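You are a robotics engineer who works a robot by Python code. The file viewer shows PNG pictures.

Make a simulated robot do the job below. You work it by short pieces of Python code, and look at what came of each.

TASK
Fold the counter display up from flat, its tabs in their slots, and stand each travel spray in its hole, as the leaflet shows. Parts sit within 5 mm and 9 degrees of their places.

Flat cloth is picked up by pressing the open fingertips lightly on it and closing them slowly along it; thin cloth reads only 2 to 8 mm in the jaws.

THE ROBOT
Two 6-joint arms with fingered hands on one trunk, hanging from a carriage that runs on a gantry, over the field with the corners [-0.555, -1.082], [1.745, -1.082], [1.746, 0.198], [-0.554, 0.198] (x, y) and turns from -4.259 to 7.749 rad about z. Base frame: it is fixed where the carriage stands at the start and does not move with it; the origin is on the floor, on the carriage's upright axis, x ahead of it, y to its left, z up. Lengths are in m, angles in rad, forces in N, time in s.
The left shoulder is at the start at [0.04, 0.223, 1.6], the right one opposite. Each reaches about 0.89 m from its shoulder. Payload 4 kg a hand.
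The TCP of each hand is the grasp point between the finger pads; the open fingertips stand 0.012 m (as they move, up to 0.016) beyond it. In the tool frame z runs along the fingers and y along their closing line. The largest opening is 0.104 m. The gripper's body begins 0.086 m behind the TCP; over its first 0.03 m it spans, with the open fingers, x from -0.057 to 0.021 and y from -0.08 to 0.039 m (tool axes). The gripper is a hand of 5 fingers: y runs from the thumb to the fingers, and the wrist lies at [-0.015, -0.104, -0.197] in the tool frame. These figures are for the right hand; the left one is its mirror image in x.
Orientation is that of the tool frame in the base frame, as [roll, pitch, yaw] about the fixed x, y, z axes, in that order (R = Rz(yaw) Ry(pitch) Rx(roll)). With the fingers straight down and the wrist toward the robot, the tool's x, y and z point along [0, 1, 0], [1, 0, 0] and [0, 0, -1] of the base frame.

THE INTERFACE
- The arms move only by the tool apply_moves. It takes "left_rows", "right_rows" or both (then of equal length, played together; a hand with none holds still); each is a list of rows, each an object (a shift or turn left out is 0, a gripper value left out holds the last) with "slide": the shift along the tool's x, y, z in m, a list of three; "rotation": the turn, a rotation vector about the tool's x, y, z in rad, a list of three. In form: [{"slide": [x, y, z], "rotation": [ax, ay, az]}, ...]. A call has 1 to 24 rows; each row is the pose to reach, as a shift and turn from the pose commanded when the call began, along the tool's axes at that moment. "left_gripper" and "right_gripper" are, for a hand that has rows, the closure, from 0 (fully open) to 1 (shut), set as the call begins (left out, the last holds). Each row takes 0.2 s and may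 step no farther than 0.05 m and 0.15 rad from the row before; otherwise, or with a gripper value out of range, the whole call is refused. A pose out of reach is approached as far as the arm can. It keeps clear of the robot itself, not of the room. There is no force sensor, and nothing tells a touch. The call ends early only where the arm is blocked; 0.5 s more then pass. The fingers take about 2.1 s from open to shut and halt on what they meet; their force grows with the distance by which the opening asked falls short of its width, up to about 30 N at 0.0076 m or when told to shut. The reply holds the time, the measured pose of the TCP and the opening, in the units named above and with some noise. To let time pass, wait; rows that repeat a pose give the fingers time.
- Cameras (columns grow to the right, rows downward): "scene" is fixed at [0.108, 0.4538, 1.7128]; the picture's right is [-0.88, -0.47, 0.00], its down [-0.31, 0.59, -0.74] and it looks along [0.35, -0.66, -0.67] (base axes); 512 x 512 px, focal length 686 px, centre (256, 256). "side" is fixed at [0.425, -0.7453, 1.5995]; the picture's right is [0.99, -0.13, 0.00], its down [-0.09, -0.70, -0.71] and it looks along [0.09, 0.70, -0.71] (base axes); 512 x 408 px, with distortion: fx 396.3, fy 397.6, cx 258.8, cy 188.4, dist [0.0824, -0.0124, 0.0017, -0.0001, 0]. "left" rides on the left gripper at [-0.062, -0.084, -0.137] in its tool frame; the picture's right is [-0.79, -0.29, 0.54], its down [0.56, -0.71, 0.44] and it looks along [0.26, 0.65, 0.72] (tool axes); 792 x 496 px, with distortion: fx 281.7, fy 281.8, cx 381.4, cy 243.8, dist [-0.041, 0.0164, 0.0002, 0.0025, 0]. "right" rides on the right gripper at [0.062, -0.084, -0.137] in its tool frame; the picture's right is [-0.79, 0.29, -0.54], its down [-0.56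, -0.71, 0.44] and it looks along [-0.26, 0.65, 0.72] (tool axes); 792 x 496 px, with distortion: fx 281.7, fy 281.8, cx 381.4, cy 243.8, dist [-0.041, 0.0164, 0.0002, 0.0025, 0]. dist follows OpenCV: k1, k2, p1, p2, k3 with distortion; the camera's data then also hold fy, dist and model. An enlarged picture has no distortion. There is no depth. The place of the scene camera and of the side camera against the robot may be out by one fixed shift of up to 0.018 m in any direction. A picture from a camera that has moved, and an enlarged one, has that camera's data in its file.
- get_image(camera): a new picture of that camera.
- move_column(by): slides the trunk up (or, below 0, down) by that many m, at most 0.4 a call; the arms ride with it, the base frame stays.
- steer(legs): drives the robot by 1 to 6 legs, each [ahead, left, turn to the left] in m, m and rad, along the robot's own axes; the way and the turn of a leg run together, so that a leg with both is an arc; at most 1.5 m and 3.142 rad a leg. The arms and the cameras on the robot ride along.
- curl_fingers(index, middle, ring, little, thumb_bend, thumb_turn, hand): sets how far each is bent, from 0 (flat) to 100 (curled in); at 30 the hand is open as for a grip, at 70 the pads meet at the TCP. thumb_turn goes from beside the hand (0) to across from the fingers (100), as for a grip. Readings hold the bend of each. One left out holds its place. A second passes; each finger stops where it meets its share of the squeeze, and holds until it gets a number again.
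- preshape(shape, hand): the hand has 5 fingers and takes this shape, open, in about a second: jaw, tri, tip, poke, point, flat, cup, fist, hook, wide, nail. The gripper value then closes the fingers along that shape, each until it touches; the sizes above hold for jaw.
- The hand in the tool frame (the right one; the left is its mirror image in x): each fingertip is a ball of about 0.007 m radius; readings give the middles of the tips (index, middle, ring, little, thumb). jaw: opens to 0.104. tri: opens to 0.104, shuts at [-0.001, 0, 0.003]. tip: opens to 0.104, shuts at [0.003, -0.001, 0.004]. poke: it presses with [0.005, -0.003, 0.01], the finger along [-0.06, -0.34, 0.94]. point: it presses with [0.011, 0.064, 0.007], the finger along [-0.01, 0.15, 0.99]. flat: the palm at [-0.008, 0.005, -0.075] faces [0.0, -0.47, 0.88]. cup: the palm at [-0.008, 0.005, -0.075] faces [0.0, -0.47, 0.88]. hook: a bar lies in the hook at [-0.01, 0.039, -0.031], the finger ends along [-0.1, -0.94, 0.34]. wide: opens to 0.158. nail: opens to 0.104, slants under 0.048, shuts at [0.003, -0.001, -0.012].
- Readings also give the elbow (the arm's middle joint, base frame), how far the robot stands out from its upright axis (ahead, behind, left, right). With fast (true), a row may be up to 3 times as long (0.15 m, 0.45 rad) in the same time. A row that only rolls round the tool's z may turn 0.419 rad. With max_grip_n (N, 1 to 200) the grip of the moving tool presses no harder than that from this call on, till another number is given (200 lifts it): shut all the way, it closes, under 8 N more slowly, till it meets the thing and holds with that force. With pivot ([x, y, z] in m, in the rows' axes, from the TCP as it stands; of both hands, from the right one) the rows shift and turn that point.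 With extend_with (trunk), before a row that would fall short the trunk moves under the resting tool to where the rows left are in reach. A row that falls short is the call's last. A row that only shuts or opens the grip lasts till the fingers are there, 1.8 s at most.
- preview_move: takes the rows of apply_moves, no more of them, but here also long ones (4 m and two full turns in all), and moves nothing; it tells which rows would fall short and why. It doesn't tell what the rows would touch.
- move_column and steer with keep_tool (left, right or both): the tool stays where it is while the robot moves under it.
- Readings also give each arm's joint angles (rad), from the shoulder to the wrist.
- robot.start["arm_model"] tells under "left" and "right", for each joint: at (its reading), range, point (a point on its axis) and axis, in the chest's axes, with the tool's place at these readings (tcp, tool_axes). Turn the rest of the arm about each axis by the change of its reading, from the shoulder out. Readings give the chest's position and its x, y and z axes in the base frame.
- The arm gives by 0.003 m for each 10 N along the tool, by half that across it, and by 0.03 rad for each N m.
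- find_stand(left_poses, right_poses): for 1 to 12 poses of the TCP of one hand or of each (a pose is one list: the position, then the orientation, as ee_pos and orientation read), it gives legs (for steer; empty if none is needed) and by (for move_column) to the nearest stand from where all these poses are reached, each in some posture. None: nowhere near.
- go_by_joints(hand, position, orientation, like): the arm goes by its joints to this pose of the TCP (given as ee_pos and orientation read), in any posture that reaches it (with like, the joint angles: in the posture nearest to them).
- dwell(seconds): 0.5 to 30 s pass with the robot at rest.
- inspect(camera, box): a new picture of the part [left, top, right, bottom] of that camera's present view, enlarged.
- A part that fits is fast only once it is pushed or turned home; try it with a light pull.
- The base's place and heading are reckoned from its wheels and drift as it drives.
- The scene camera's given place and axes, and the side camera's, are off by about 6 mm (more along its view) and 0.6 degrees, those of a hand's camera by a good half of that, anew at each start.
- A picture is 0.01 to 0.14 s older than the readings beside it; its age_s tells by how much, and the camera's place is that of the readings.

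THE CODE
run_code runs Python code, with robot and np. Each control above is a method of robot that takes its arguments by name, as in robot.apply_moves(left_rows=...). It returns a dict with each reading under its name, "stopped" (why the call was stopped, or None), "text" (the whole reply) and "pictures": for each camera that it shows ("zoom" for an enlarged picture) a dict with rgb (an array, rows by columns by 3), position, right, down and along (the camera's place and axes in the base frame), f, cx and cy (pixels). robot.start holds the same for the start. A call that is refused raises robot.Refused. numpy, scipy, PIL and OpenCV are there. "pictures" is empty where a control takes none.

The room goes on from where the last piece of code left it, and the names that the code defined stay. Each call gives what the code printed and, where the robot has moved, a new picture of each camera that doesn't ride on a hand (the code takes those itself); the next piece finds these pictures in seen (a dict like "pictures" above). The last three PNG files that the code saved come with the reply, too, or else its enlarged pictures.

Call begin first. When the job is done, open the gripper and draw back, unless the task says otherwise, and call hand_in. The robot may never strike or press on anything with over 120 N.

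Request:
begin()

```text
The code runs in /workdir/runs/start0.
clock: 0.0
left_ee_pos: [0.5928, 0.4246, 1.1052]
left_orientation: [3.14, 0.0, 1.571]
left_grip_width: 0.1031
left_shape: jaw
left_bend: [30.0, 30.0, 30.0, 30.0, 30.0, 98.0]
left_fingertips: [[-0.0113, 0.058, 0.0033], [0.01, 0.0592, 0.0038], [0.0305, 0.0593, 0.0007], [0.0557, 0.0545, -0.018], [0.0003, -0.0593, 0.0024]]
left_joint angles: [0.372, 0.339, 0.0, 1.271, 0.386, -1.016, -0.115]
left_elbow: [0.1905, 0.3362, 1.31]
right_ee_pos: [0.3341, -0.468, 1.1249]
right_orientation: [-3.141, -0.001, 1.569]
right_grip_width: 0.1039
right_shape: jaw
right_bend: [30.0, 30.0, 30.0, 30.0, 30.0, 98.0]
right_fingertips: [[0.0112, 0.0579, 0.0037], [-0.0105, 0.0588, 0.0046], [-0.0308, 0.0585, 0.0005], [-0.0553, 0.0552, -0.018], [-0.0001, -0.0587, 0.0022]]
right_joint angles: [-0.798, 1.124, 0.0, 1.99, 0.246, -0.485, 0.902]
right_elbow: [-0.0443, -0.5331, 1.4752]
trunk travel left (down, up): [-0.773, 0.027]
robot x, y, heading: [0.001, -0.0003, 0.003]
stands out: [0.668, 0.118, 0.487, 0.611]
chest position: [0.0009, 0.0003, 1.6007]
chest axes: [[1.0, 0.0, 0.0], [0.0, 1.0, 0.0], [0.0, 0.0, 1.0]]
at 0 s; pictures: scene, side
```

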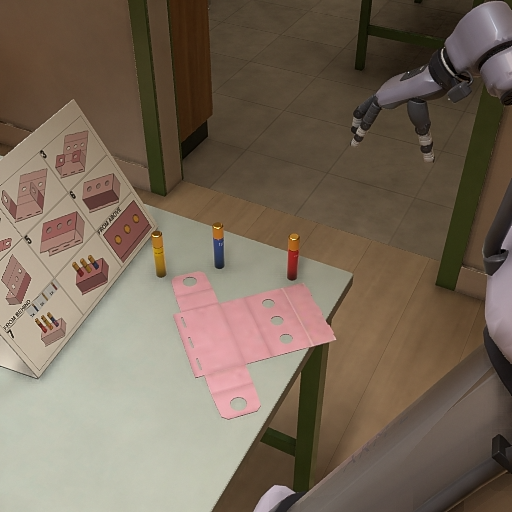

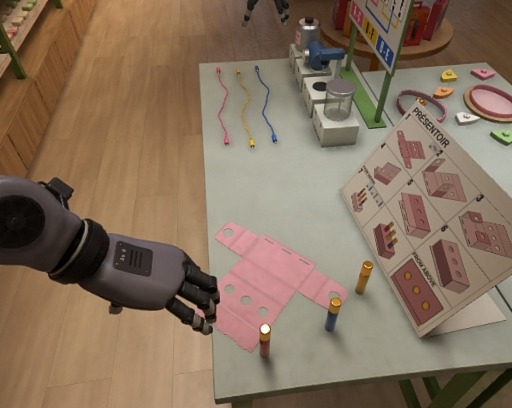

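```python
import numpy as np, cv2
from PIL import Image
print({k:v for k,v in robot.start.items() if k not in('pictures','text','arm_model')})
print(robot.start['arm_model'])
for k,p in robot.start['pictures'].items(): print(k,{a:b for a,b in p.items() if a!='rgb'})
def save(p,name):
    Image.fromarray(np.asarray(p['rgb']).astype(np.uint8)).save(name)
r=robot.inspect(camera='side',box=[330,90,512,345]); z1=r['pictures']['zoom']; save(z1,'a.png'); print(z1['rgb'].shape,{a:b for a,b in z1.items() if a!='rgb'})
r=robot.inspect(camera='scene',box=[0,90,180,390]); z2=r['pictures']['zoom']; save(z2,'b.png')
r=robot.inspect(camera='scene',box=[140,210,360,430]); z3=r['pictures']['zoom']; save(z3,'c.png')
```

```text
{'stopped': None, 'clock': 0.0, 'left_ee_pos': [0.5928, 0.4246, 1.1052], 'left_orientation': [3.14, 0.0, 1.571], 'left_grip_width': 0.1031, 'left_shape': 'jaw', 'left_bend': [30.0, 30.0, 30.0, 30.0, 30.0, 98.0], 'left_fingertips': [[-0.0113, 0.058, 0.0033], [0.01, 0.0592, 0.0038], [0.0305, 0.0593, 0.0007], [0.0557, 0.0545, -0.018], [0.0003, -0.0593, 0.0024]], 'left_joint angles': [0.372, 0.339, 0.0, 1.271, 0.386, -1.016, -0.115], 'left_elbow': [0.1905, 0.3362, 1.31], 'right_ee_pos': [0.3341, -0.468, 1.1249], 'right_orientation': [-3.141, -0.001, 1.569], 'right_grip_width': 0.1039, 'right_shape': 'jaw', 'right_bend': [30.0, 30.0, 30.0, 30.0, 30.0, 98.0], 'right_fingertips': [[0.0112, 0.0579, 0.0037], [-0.0105, 0.0588, 0.0046], [-0.0308, 0.0585, 0.0005], [-0.0553, 0.0552, -0.018], [-0.0001, -0.0587, 0.0022]], 'right_joint angles': [-0.798, 1.124, 0.0, 1.99, 0.246, -0.485, 0.902], 'right_elbow': [-0.0443, -0.5331, 1.4752], 'trunk travel left (down, up)': [-0.773, 0.027], 'robot x, y, heading': [0.001, -0.0003, 0.003], 'stands out': [0.668, 0.118, 0.487, 0.611], 'chest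 position': [0.0009, 0.0003, 1.6007], 'chest axes': [[1.0, 0.0, 0.0], [0.0, 1.0, 0.0], [0.0, 0.0, 1.0]]}
{'left': {'at': [0.37158, 0.33912, 0.0, 1.2706, 0.38624, -1.01543, -0.11589], 'range': [[-1.15192, 2.96706], [-0.40143, 2.56563], [0.0, 0.0], [0.03491, 2.51327], [-2.86234, 2.86234], [-2.00713, 2.00713], [-3.00197, 3.00197]], 'point': [[0.04, 0.1524, 0.0], [0.04, 0.223, 0.0], [0.0754, 0.2573, -0.0907], [0.1861, 0.3374, -0.2914], [0.2856, 0.3568, -0.3114], [0.488, 0.4396, -0.2975], [0.5211, 0.4396, -0.3414]], 'axis': [[0.0, -1.0, 0.0], [0.9317, 0.0, 0.3632], [0.0, 0.0, 0.0], [0.1208, -0.9431, -0.3099], [-0.9913, -0.0984, -0.0871], [0.0924, -0.9933, 0.0696], [-0.6019, -0.0001, 0.7986]], 'slides': [False, False, False, False, False, False, False], 'tcp': [0.5925, 0.4246, -0.4947], 'tool_axes': [[-0.0001, 1.0, 0.0], [1.0, 0.0001, 0.0001], [0.0001, 0.0, -1.0]]}, 'right': {'at': [-0.79849, 1.12452, 0.0, 1.98898, 0.24644, -0.48555, 0.90234], 'range': [[-1.15192, 2.96706], [-0.40143, 2.56563], [0.0, 0.0], [0.03491, 2.51327], [-2.86234, 2.86234], [-2.00713, 2.00713], [-3.00197, 3.00197]], 'point': [[0.04, -0.1523, 0.0], [0.04, -0.223, 0.0], [0.0081, -0.3161, -0.0311], [-0.0453, -0.5334, -0.1253], [0.0302, -0.5221, -0.1951], [0.2297, -0.484, -0.2773], [0.2628, -0.484, -0.3212]], 'axis': [[0.0, -1.0, 0.0], [-0.6978, 0.0, 0.7163], [0.0, 0.0, 0.0], [0.6461, -0.4317, 0.6294], [0.7632, 0.3664, -0.5322], [0.6268, -0.6197, 0.4723], [0.6018, 0.0, -0.7986]], 'slides': [False, False, False, False, False, False, False], 'tcp': [0.3342, -0.469, -0.4745], 'tool_axes': [[-0.0001, 1.0, 0.0], [1.0, 0.0001, 0.0], [0.0, 0.0, -1.0]]}}
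scene {'position': array([0.108 , 0.4538, 1.7128]), 'right': array([-0.8838, -0.4678,  0.    ]), 'down': array([-0.313 ,  0.5913, -0.7432]), 'along': array([ 0.3477, -0.6569, -0.669 ]), 'f': 686.1, 'cx': 256.0, 'cy': 256.0, 'age_s': 0.071}
right {'position': array([ 0.251 , -0.4072,  1.2622]), 'right': array([ 0.2885, -0.7887,  0.5428]), 'down': array([-0.7055, -0.5584, -0.4364]), 'along': array([ 0.6473, -0.2571, -0.7176]), 'f': 281.7, 'cx': 381.4, 'cy': 243.8, 'fy': 281.8, 'dist': array([-0.041 ,  0.0164,  0.0002,  0.0025,  0.    ]), 'model': 'radial', 'age_s': 0.074}
left {'position': array([0.5068, 0.3623, 1.2426]), 'right': array([-0.2919, -0.7877, -0.5427]), 'down': array([-0.7051,  0.5605, -0.4343]), 'along': array([ 0.6463,  0.2559, -0.7189]), 'f': 281.7, 'cx': 381.4, 'cy': 243.8, 'fy': 281.8, 'dist': array([-0.041 ,  0.0164,  0.0002,  0.0025,  0.    ]), 'model': 'radial', 'age_s': 0.077}
side {'position': array([ 0.425 , -0.7453,  1.5995]), 'right': array([ 0.9916, -0.1297,  0.    ]), 'down': array([-0.0918, -0.7015, -0.7067]), 'along': array([ 0.0917,  0.7008, -0.7075]), 'f': 396.3, 'cx': 258.8, 'cy': 188.4, 'fy': 397.6, 'dist': array([ 0.0824, -0.0124,  0.0017, -0.0001,  0.    ]), 'model': 'radial', 'age_s': 0.084}
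(410, 512, 3) {'position': array([ 0.425 , -0.7453,  1.5995]), 'right': array([ 0.9916, -0.1297,  0.    ]), 'down': array([-0.0918, -0.7015, -0.7067]), 'along': array([ 0.0917,  0.7008, -0.7075]), 'f': 646.6, 'cx': 72.2, 'cy': 159.0, 'age_s': 0.084}
at 0 s; pictures: a.png, b.png, c.png
```

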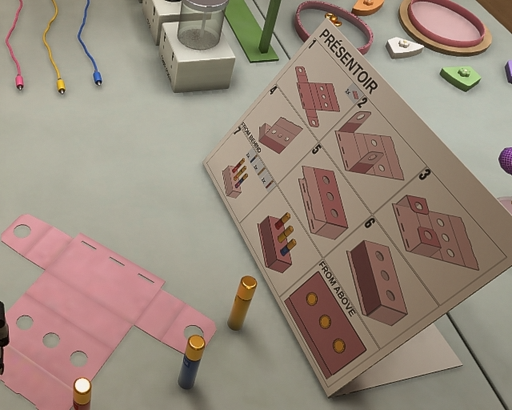

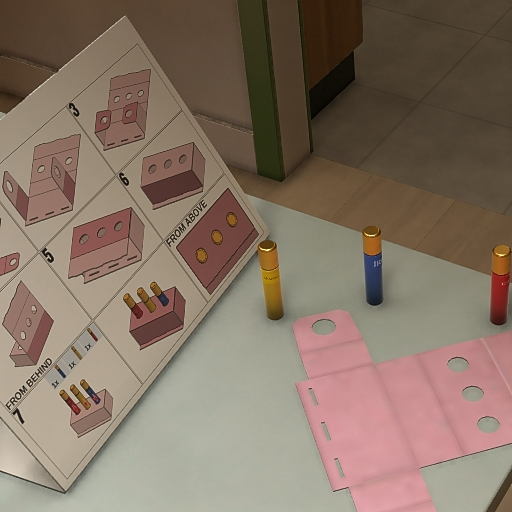

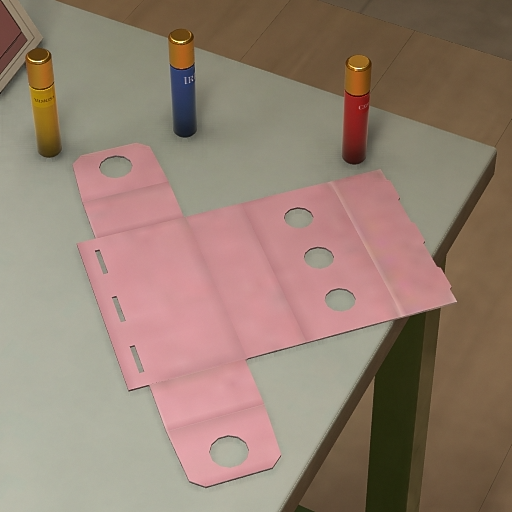

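```python
def zoom(cam,box):
    return robot.inspect(camera=cam,box=list(box))['pictures']['zoom']
def mosaic(ims,cols):
    h=max(i.shape[0] for i in ims); w=max(i.shape[1] for i in ims)
    rows=(len(ims)+cols-1)//cols
    M=np.zeros((rows*h,cols*w,3),np.uint8)
    for k,i in enumerate(ims):
        M[(k//cols)*h:(k//cols)*h+i.shape[0],(k%cols)*w:(k%cols)*w+i.shape[1]]=i
    return M
zs=[zoom('side',b) for b in ([375,115,460,183],[405,140,490,208],[430,190,515-3,258],[345,145,430,213],[375,180,460,248],[410,225,495,293])]
Image.fromarray(mosaic([z['rgb'] for z in zs],3)).save('a.png')
zs=[zoom('scene',b) for b in ([30,110,115,195],[0,150,85,235],[60,150,145,235],[20,190,105,275],[0,230,85,315],[50,230,135,315],[0,280,85,365],[80,190,165,275])]
Image.fromarray(mosaic([z['rgb'] for z in zs[:4]],2)).save('b.png')
Image.fromarray(mosaic([z['rgb'] for z in zs[4:]],2)).save('c.png')
```

```text
at 0 s; pictures: a.png, b.png, c.png
```

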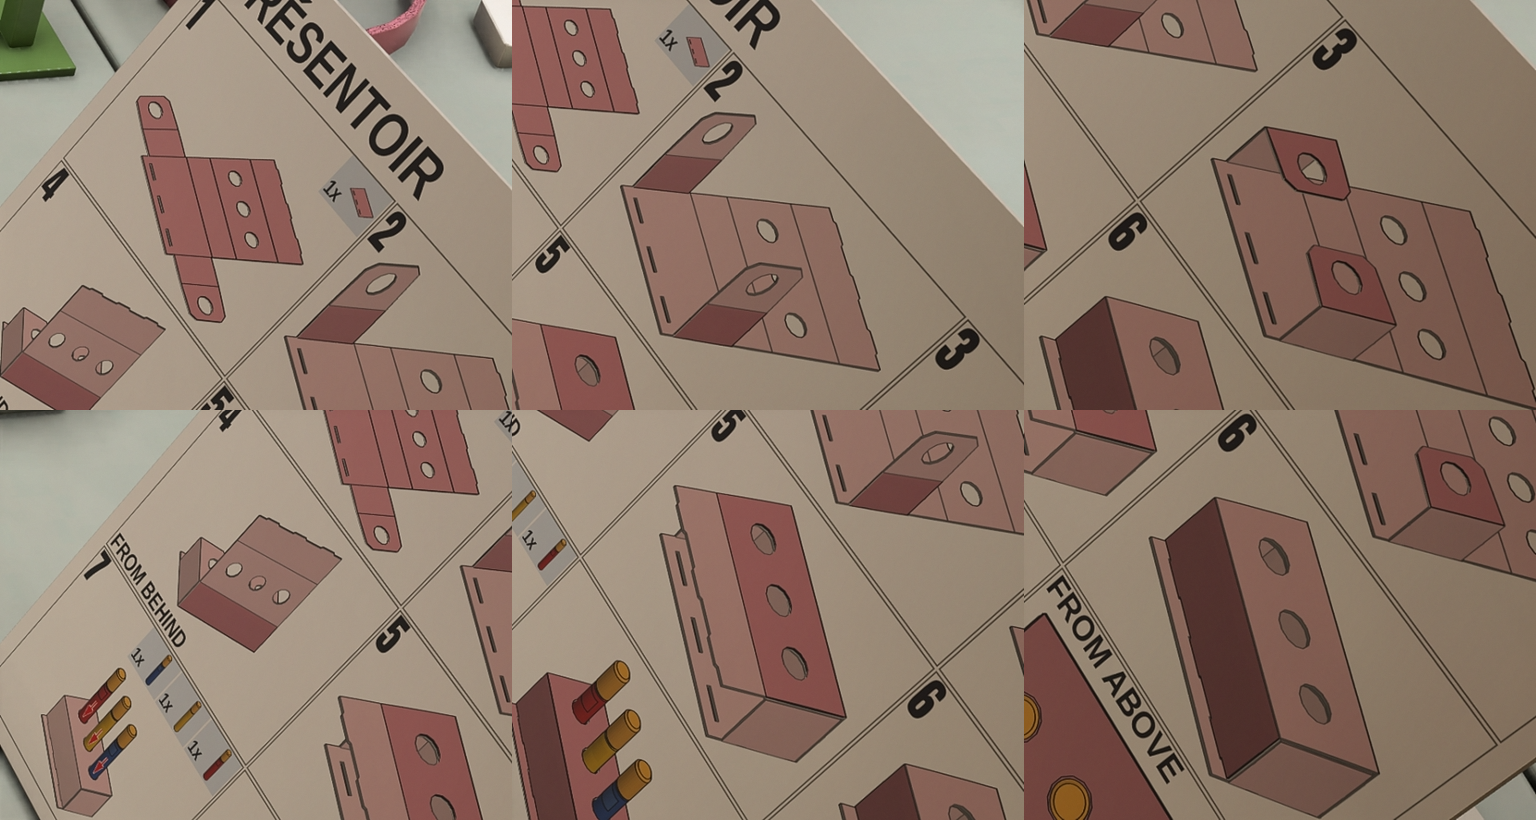

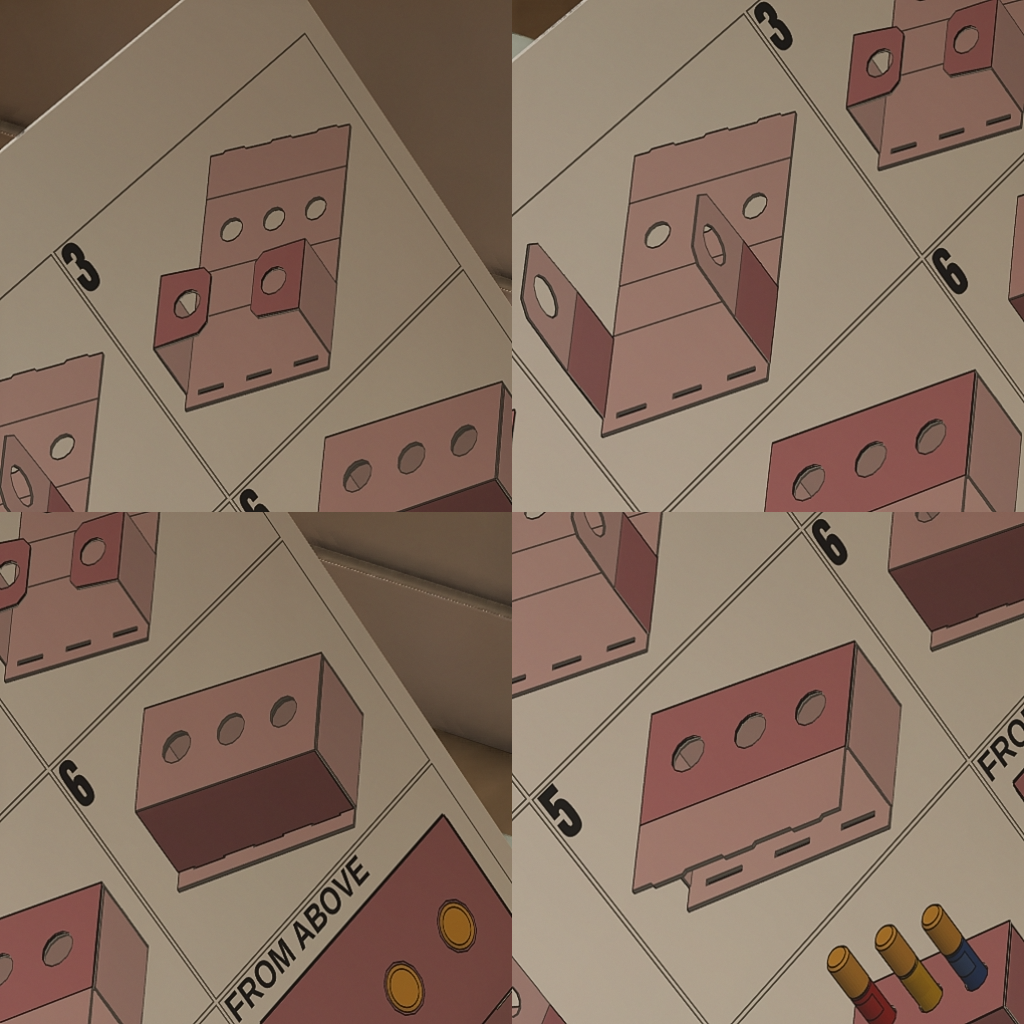

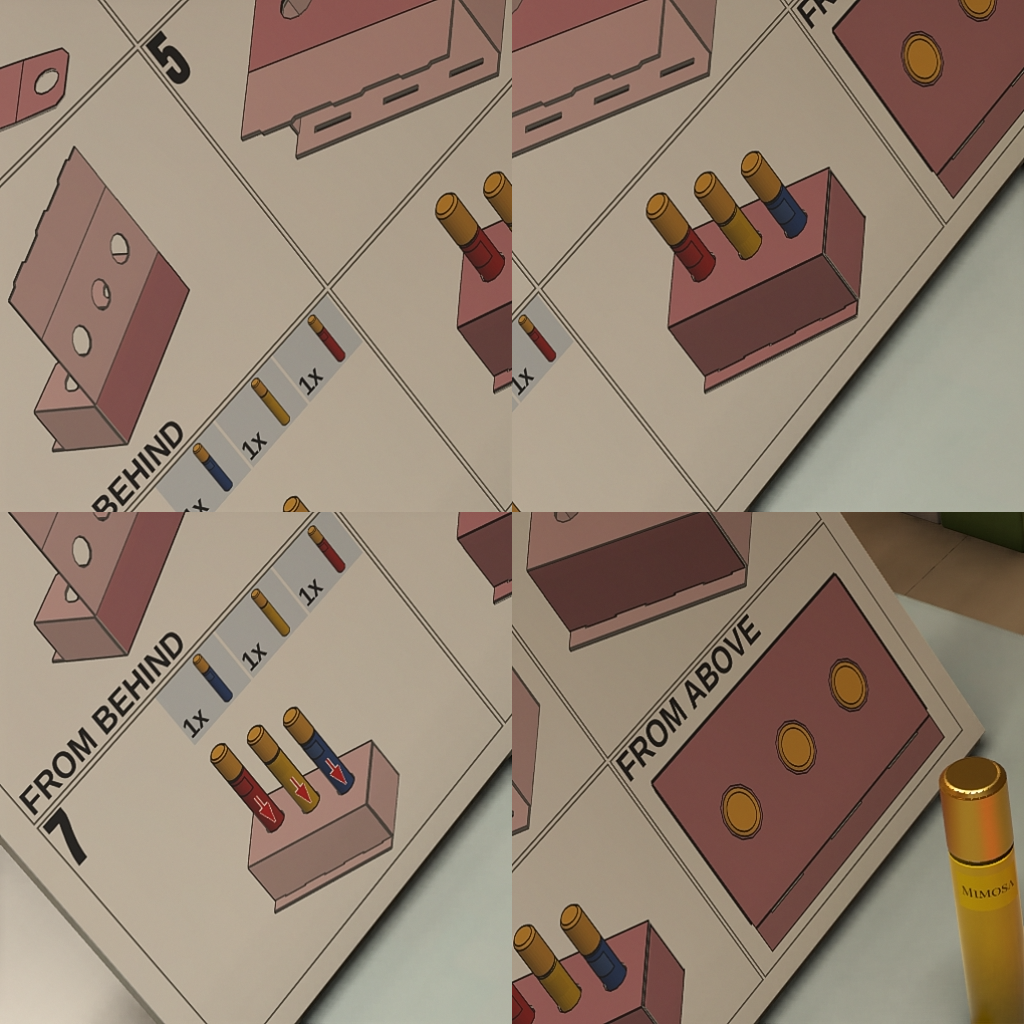

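```python
zA=zoom('scene',[160,255,340,435]); save(zA,'a.png')
zB=zoom('side',[200,210,380,370]); save(zB,'b.png')
def up(p,name,s=2):
    im=cv2.resize(np.asarray(p['rgb']),None,fx=s,fy=s,interpolation=cv2.INTER_CUBIC); Image.fromarray(im).save(name)
up(zA,'a.png');up(zB,'b.png')
r=robot.get_image(camera='right'); pr=r['pictures']['right']; save(pr,'c.png')
```

```text
at 0 s; pictures: a.png, b.png, c.png
```

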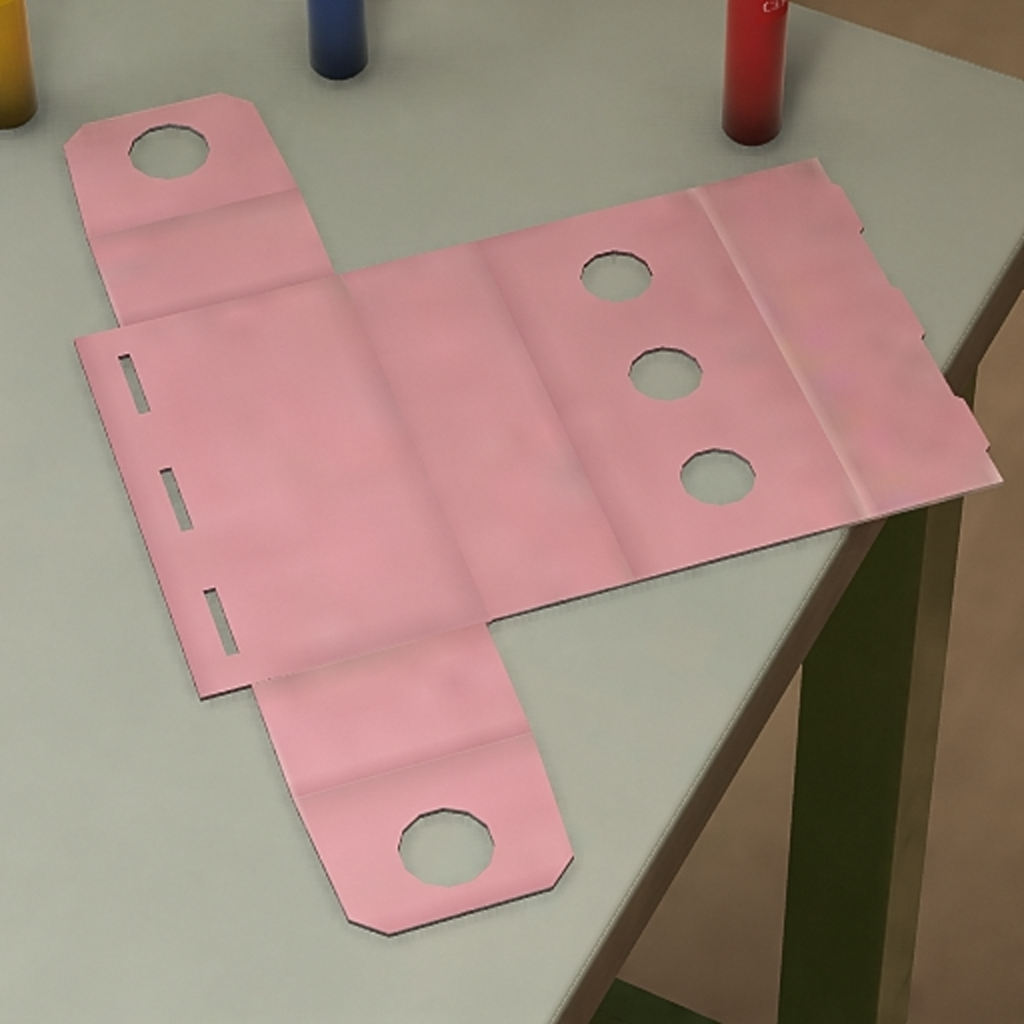

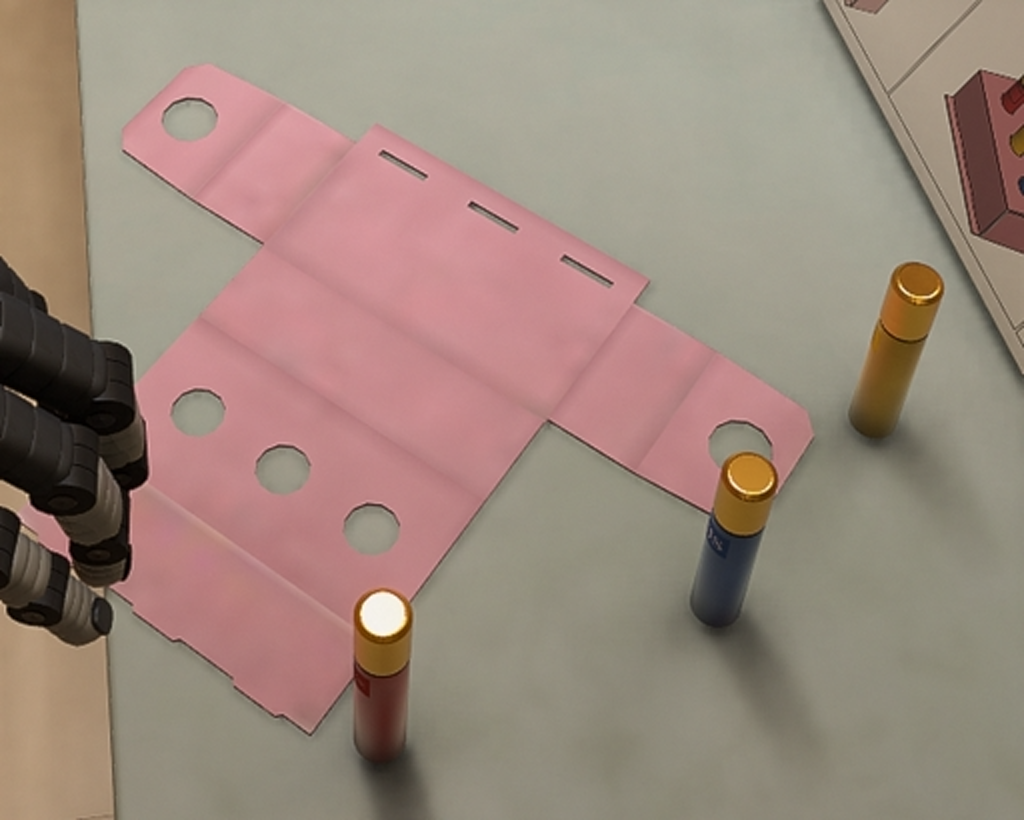

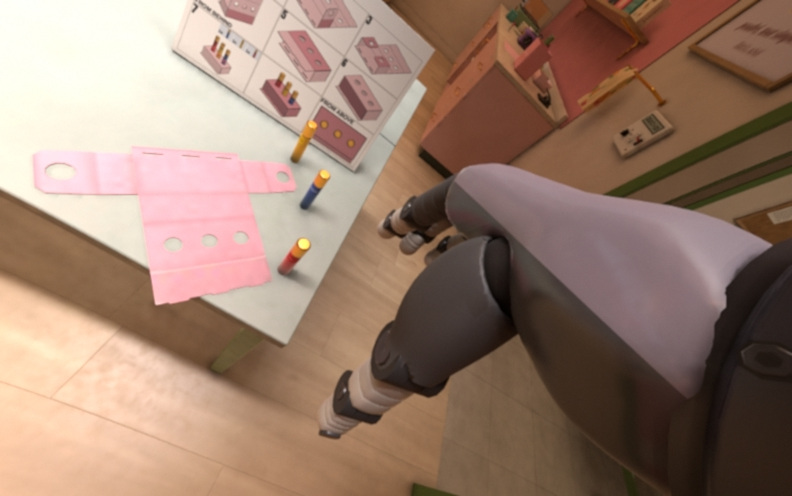

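```python
np.set_printoptions(precision=4,suppress=True,linewidth=160)
from scipy.spatial.transform import Rotation as Rot
def Kof(p): return np.array([[p['f'],0,p['cx']],[0,p.get('fy',p['f']),p['cy']],[0,0,1.]])
def Rof(p):
    M=np.array([p['right'],p['down'],p['along']],float).T
    u,s,vt=np.linalg.svd(M); return u@vt
def ray(p,u,v):
    if 'dist' in p:
        x,y=cv2.undistortPoints(np.array([[[u,v]]],float),Kof(p),np.array(p['dist'],float))[0,0]
    else: x,y=(u-p['cx'])/p['f'],(v-p['cy'])/p.get('fy',p['f'])
    d=Rof(p)@np.array([x,y,1.]); return np.array(p['position'],float),d/np.linalg.norm(d)
def proj(p,X):
    X=np.atleast_2d(X); c=(X-np.array(p['position']))@Rof(p)
    return cv2.projectPoints(c.reshape(-1,1,3).astype(float),np.zeros(3),np.zeros(3),Kof(p),np.array(p.get('dist',np.zeros(5)),float))[0].reshape(-1,2)
def tri(rs):
    A=np.zeros((3,3));b=np.zeros(3)
    for o,d in rs:
        P=np.eye(3)-np.outer(d,d);A+=P;b+=P@o
    X=np.linalg.solve(A,b); return X,[np.linalg.norm(np.cross(X-o,d)) for o,d in rs]
def onz(p,u,v,z):
    o,d=ray(p,u,v); return o+d*(z-o[2])/d[2]
pairs={'holeR':((168,151),(741,446)),'holeL':((446,846),(190,119)),'h1':((616,276),(372,528)),'h2':((665,373),(283,469)),'h3':((717,476),(198,412)),
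'frontR':((75,338),(649,279)),'frontL':((201,696),(376,124)),'backR':((338,274),(549,420)),'backL':((488,621),(264,242)),'endR':((817,158),(311,735)),
'slotR':((134,383),(587,270)),'slotM':((176,498),(493,216)),'slotL':((221,621),(403,164))}
P={}
for k,(a,b) in pairs.items():
    X,e=tri([ray(zA,a[0]/2-.25,a[1]/2-.25),ray(zB,b[0]/2-.25,b[1]/2-.25)]);P[k]=X;print(k,X,np.round(e,4))
```

```text
holeR [ 0.6525 -0.3126  0.8068] [0.0037 0.0037]
holeL [ 0.4334 -0.1092  0.8118] [0.004 0.004]
h1 [ 0.4925 -0.3302  0.8084] [0.0049 0.0049]
h2 [ 0.4592 -0.2992  0.8094] [0.0051 0.0051]
h3 [ 0.4258 -0.2681  0.8102] [0.0051 0.0051]
frontR [ 0.6326 -0.2255  0.8082] [0.0036 0.0036]
frontL [ 0.522  -0.1225  0.8102] [0.0038 0.0038]
backR [ 0.5738 -0.2899  0.807 ] [0.0037 0.0037]
backL [ 0.4615 -0.185   0.8112] [0.0038 0.0038]
endR [ 0.4583 -0.4115  0.8071] [0.0056 0.0056]
slotR [ 0.6055 -0.2176  0.8088] [0.0035 0.0035]
slotM [ 0.5684 -0.1831  0.8098] [0.0037 0.0037]
slotL [ 0.5312 -0.1485  0.8106] [0.0036 0.0036]
at 0 s; pictures: none, as the robot has not moved
```

```python
def topview(p,z,x0,x1,y0,y1,s=2000):
    # picture: up = +x, left = +y
    H=int((x1-x0)*s);W=int((y1-y0)*s)
    uu,vv=np.meshgrid(np.arange(W),np.arange(H))
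    X=np.stack([x1-vv/s,y1-uu/s,np.full(uu.shape,z)],-1).reshape(-1,3)
    q=proj(p,X).reshape(H,W,2).astype(np.float32)
    return cv2.remap(np.asarray(p['rgb']),q[...,0],q[...,1],cv2.INTER_CUBIC)
ptsA={'frontR':(75,338),'frontL':(201,696),'backR':(338,274),'backL':(488,621),'endR':(817,158),'endL':(1002,482),'c2R':(478,242),'c2L':(635,579),'c3R':(694,188),'c3L':(870,517),
'sideR0f':(120,326),'sideR1f':(90,239),'sideR1b':(297,189),'sideRendf':(84,123),'sideRendb':(222,94),'sideL0f':(251,684),'sideL1f':(297,797),'sideL1b':(530,733),'sideLendf':(389,934),'sideLendb':(553,887),
'holeR':(168,151),'holeL':(446,846),'h1':(616,276),'h2':(665,373),'h3':(717,476),'h2a':(629,375),'h2b':(702,371),'hLa':(398,848),'hLb':(494,843),
'slotM1':(160,470),'slotM2':(172,467),'slotM3':(181,531),'slotM4':(192,528),'tab1':(840,184),'tab2':(864,231),'tab3':(899,289),'tab4':(925,336),'tab5':(963,398),'tab6':(991,448)}
W={k:onz(zA,v[0]/2-.25,v[1]/2-.25,0.809) for k,v in ptsA.items()}
o=(W['backR']+W['backL'])/2
ev=(W['backL']-W['backR']+W['frontL']-W['frontR']);ev/=np.linalg.norm(ev); eu=np.cross(ev,[0,0,1])
print(o,eu,ev,np.degrees(np.arctan2(eu[1],eu[0])))
for k,w in W.items(): print(k,np.round([(w-o)@eu*1000,(w-o)@ev*1000],1))
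S=robot.start['pictures']
Image.fromarray(np.hstack([topview(S['scene'],.809,.3,.9,-.55,.1,1000),topview(S['side'],.809,.3,.9,-.55,.1,1000)])).save('a.png')
Image.fromarray(topview(pr,.809,.3,.9,-.55,.1,1000)).save('b.png')
```

```text
[ 0.5216 -0.2373  0.809 ] [ 0.6801  0.7331 -0.    ] [-0.7331  0.6801  0.    ] 47.14576441944419
frontR [ 86.9 -75.7]
frontL [87.1 74. ]
backR [  0.1 -75.2]
backL [-0.1 75.2]
endR [-165.5  -74. ]
endL [-165.2   75.8]
c2R [-47. -74.]
c2L [-46.5  74.6]
c3R [-122.   -74.2]
c3L [-121.9   75.4]
sideR0f [ 72.1 -76.1]
sideR1f [  71.5 -116.9]
sideR1b [   1.5 -116.8]
sideRendf [  59.9 -170.5]
sideRendb [  12.4 -168.9]
sideL0f [72.2 74.6]
sideL1f [ 71.  117.4]
sideL1b [  1.6 117.9]
sideLendf [ 60.3 169.6]
sideLendb [ 12.8 169.9]
holeR [  36.9 -148.2]
holeL [ 36.5 147.1]
h1 [-84.  -44.9]
h2 [-84.   -0.2]
h3 [-84.1  44.9]
h2a [-73.1  -3.1]
h2b [-95.3   2.8]
hLa [ 49.3 143.4]
hLb [ 23.5 150.6]
slotM1 [ 75.8 -13.5]
slotM2 [ 72.  -13.5]
slotM3 [76.2 12.1]
slotM4 [72.7 12. ]
tab1 [-168.   -60.1]
tab2 [-167.1  -37.4]
tab3 [-167.6   -9.6]
tab4 [-167.3   12.1]
tab5 [-167.9   40.3]
tab6 [-167.7   62.1]
at 0 s; pictures: a.png, b.png
```

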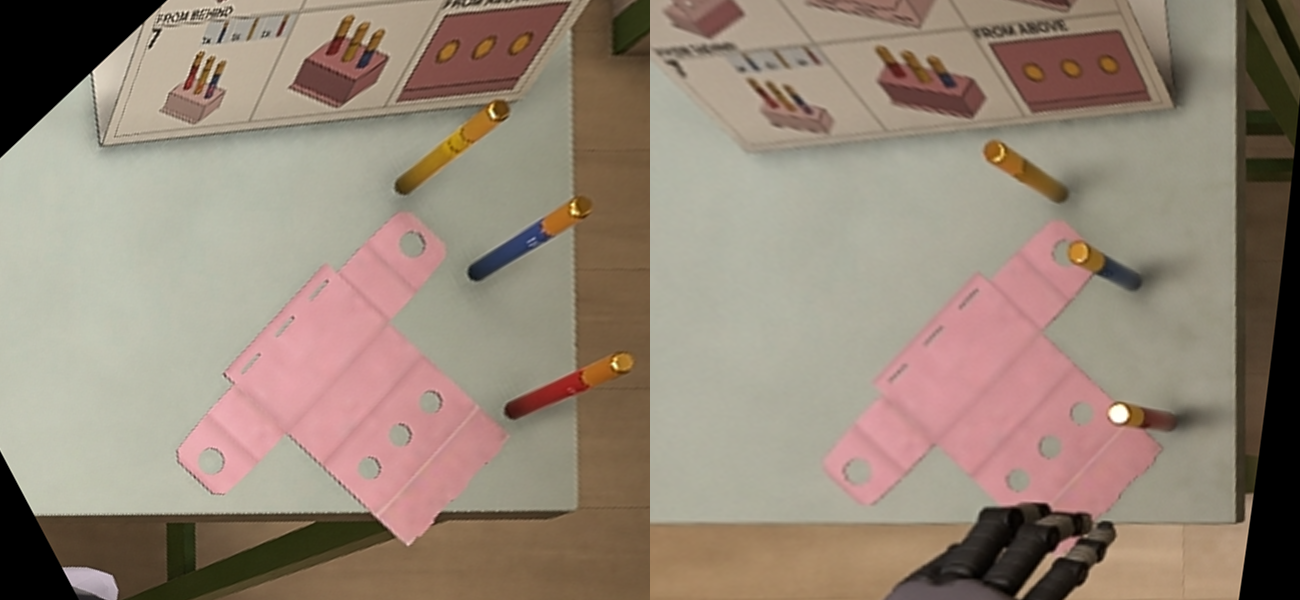

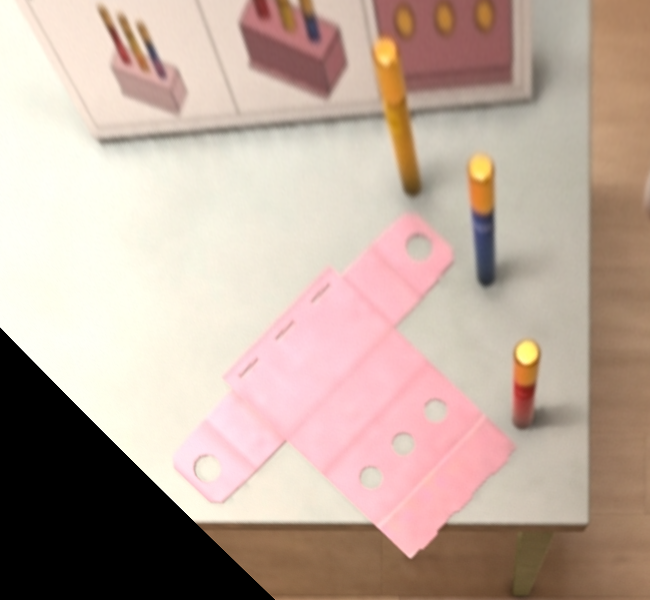

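```python
import time
AM=robot.start['arm_model']
def fk(h,q,full=False):
    m=AM[h];T=np.eye(4);pts=[]
    for i in range(7):
        a=np.array(m['axis'][i],float);p=np.array(m['point'][i],float)
        pts.append(T[:3,:3]@p+T[:3,3])
        if np.linalg.norm(a)<.5: continue
        R=Rot.from_rotvec(a/np.linalg.norm(a)*(q[i]-m['at'][i])).as_matrix()
        Ti=np.eye(4);Ti[:3,:3]=R;Ti[:3,3]=p-R@p;T=T@Ti
    R0=np.array(m['tool_axes'],float).T;u,s,vt=np.linalg.svd(R0);R0=u@vt
    out=(T[:3,:3]@np.array(m['tcp'])+T[:3,3],T[:3,:3]@R0)
    return out+(np.array(pts),) if full else out
r=robot.get_image(camera='left'); pl=r['pictures']['left']; save(pl,'a.png')
print(r['text'])
up(zoom('scene',[330,0,512,182]),'b.png')
up(zoom('side',[60,210,240,354]),'c.png')
```

```text
taken
at 0 s; pictures: a.png, b.png, c.png
```

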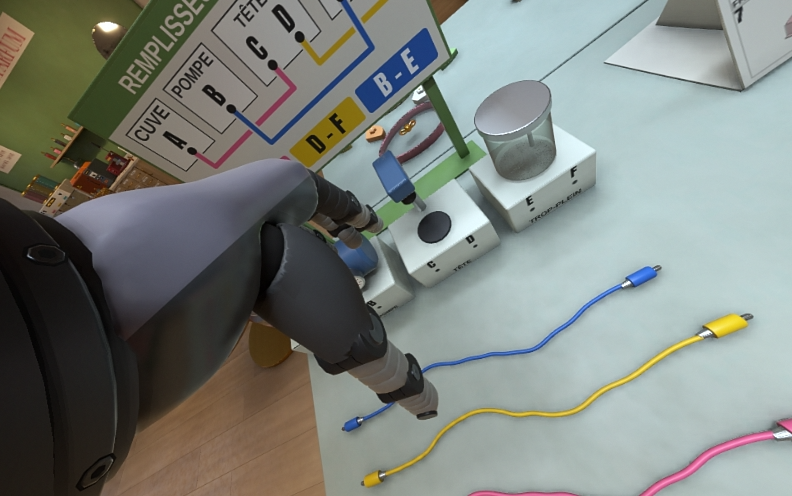

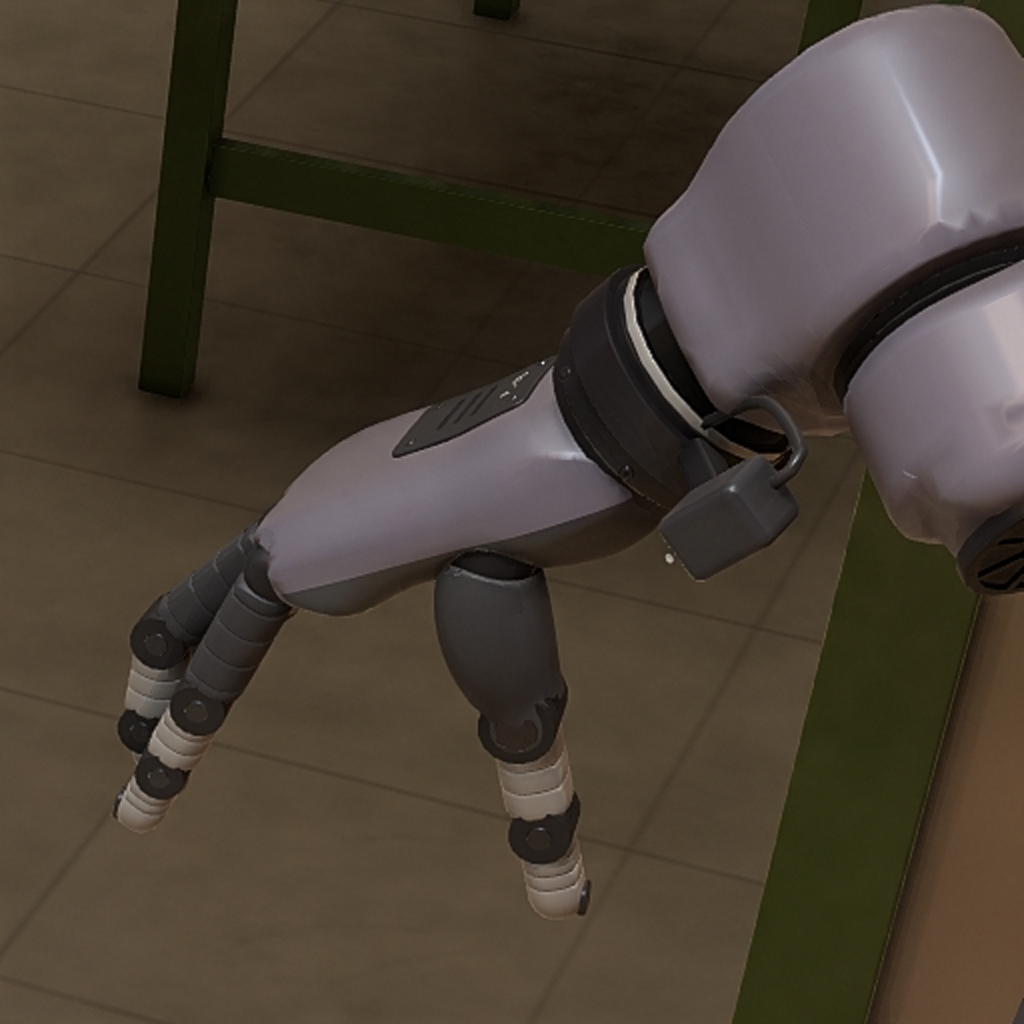

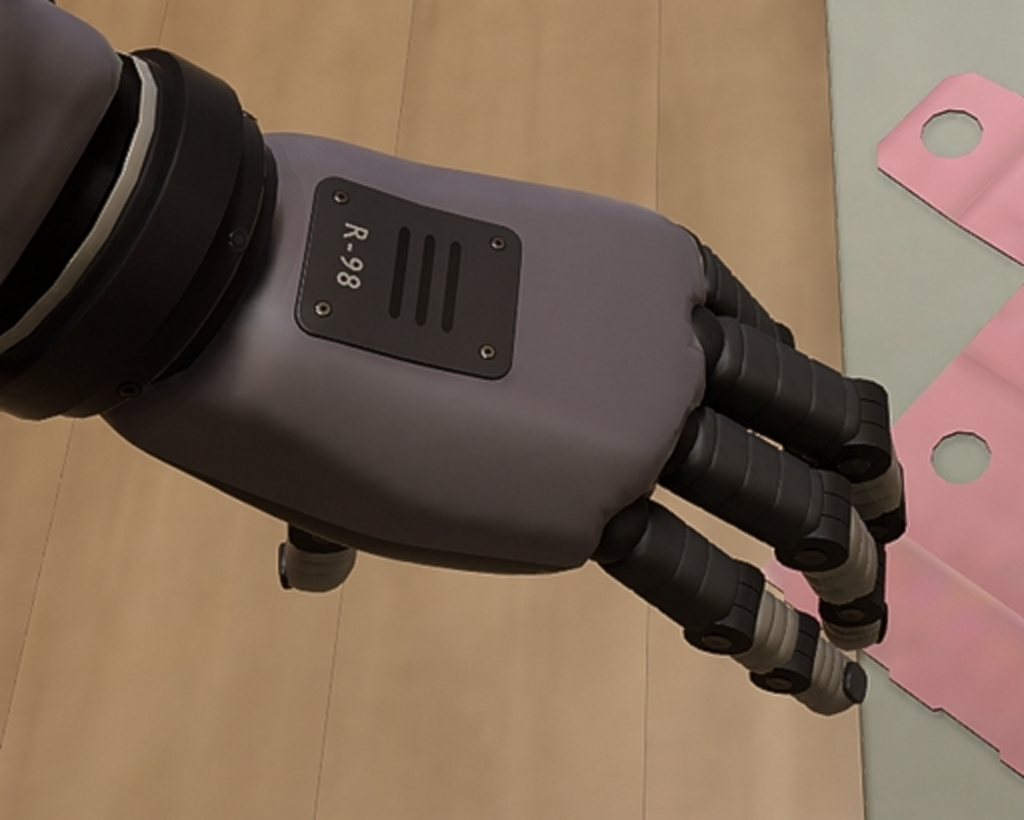

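```python
ST=dict(robot.start)
def upd(r):
    global ST
    for k,v in r.items():
        if k not in('pictures','text'): ST[k]=v
    if r.get('stopped'): print('STOPPED:',r['stopped'])
    return r
ims=[];shape_pics={}
for sh in ['nail','poke','point','tip','flat','hook']:
    r=upd(robot.preshape(shape=sh,hand='right'))
    print(sh,r['right_bend'],r['right_fingertips'],r['right_grip_width'],r['right_ee_pos'])
    z=zoom('scene',[335,55,465,185]);shape_pics[sh]=(z,dict(ST));ims.append(z['rgb'])
Image.fromarray(mosaic(ims,3)).save('a.png')
print(r['text'])
```

```text
nail [32.0, 90.0, 92.0, 92.0, 30.0, 98.0] [[0.0112, 0.0564, 0.0028], [-0.0105, -0.003, -0.0424], [-0.0263, -0.0073, -0.0494], [-0.0424, -0.0114, -0.0559], [-0.0001, -0.0587, 0.0022]] 0.0992 [0.3341, -0.468, 1.1249]
poke [70.0, 92.0, 93.0, 93.0, 100.0, 96.0] [[0.006, 0.0025, 0.0042], [-0.0104, -0.0037, -0.046], [-0.0257, -0.0072, -0.0524], [-0.0415, -0.0091, -0.057], [0.0104, 0.0002, -0.0381]] 0.0 [0.3341, -0.4679, 1.1249]
point [26.0, 96.0, 98.0, 95.0, 96.0, 84.0] [[0.012, 0.0668, -0.0012], [-0.0095, -0.0076, -0.052], [-0.0254, -0.0101, -0.0597], [-0.0422, -0.0114, -0.0616], [0.0191, 0.0356, -0.0286]] 0.0 [0.3341, -0.468, 1.1249]
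tip [31.0, 94.0, 96.0, 97.0, 34.0, 97.0] [[0.0106, 0.0576, 0.0023], [-0.0096, -0.0042, -0.0478], [-0.0258, -0.0075, -0.0563], [-0.0419, -0.0093, -0.0622], [0.0008, -0.0554, 0.0032]] 0.0952 [0.3342, -0.468, 1.1249]
flat [4.0, 2.0, 8.0, 13.0, 33.0, 7.0] [[0.0148, 0.0921, -0.0194], [-0.0102, 0.1022, -0.0165], [-0.0343, 0.0889, -0.0162], [-0.058, 0.068, -0.0302], [0.0491, 0.0513, -0.0443]] 0.096 [0.3343, -0.468, 1.125]
hook [58.0, 50.0, 53.0, 64.0, 74.0, 12.0] [[0.0089, 0.0343, -0.0155], [-0.01, 0.039, -0.0085], [-0.0288, 0.0355, -0.0139], [-0.0485, 0.0238, -0.0291], [0.0495, 0.0484, -0.042]] 0.0399 [0.3341, -0.468, 1.1249]
clock: 7.0
left_ee_pos: [0.5928, 0.4246, 1.1052]
left_orientation: [3.14, 0.0, 1.571]
left_grip_width: 0.1031
left_shape: jaw
left_bend: [30.0, 30.0, 30.0, 30.0, 30.0, 98.0]
left_fingertips: [[-0.0113, 0.058, 0.0033], [0.01, 0.0592, 0.0038], [0.0305, 0.0593, 0.0007], [0.0557, 0.0545, -0.018], [0.0003, -0.0593, 0.0024]]
left_joint angles: [0.372, 0.339, 0.0, 1.271, 0.386, -1.016, -0.115]
left_elbow: [0.1905, 0.3362, 1.31]
right_ee_pos: [0.3341, -0.468, 1.1249]
right_orientation: [-3.141, -0.001, 1.569]
right_grip_width: 0.0399
right_shape: hook
right_bend: [58.0, 50.0, 53.0, 64.0, 74.0, 12.0]
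right_fingertips: [[0.0089, 0.0343, -0.0155], [-0.01, 0.039, -0.0085], [-0.0288, 0.0355, -0.0139], [-0.0485, 0.0238, -0.0291], [0.0495, 0.0484, -0.042]]
right_joint angles: [-0.799, 1.124, 0.0, 1.99, 0.246, -0.485, 0.902]
right_elbow: [-0.0443, -0.5331, 1.4752]
trunk travel left (down, up): [-0.773, 0.027]
robot x, y, heading: [0.001, -0.0003, 0.003]
stands out: [0.668, 0.118, 0.487, 0.611]
chest position: [0.0009, 0.0003, 1.6007]
chest axes: [[1.0, 0.0, 0.0], [0.0, 1.0, 0.0], [0.0, 0.0, 1.0]]
at 7 s; pictures: scene, side, a.png
```

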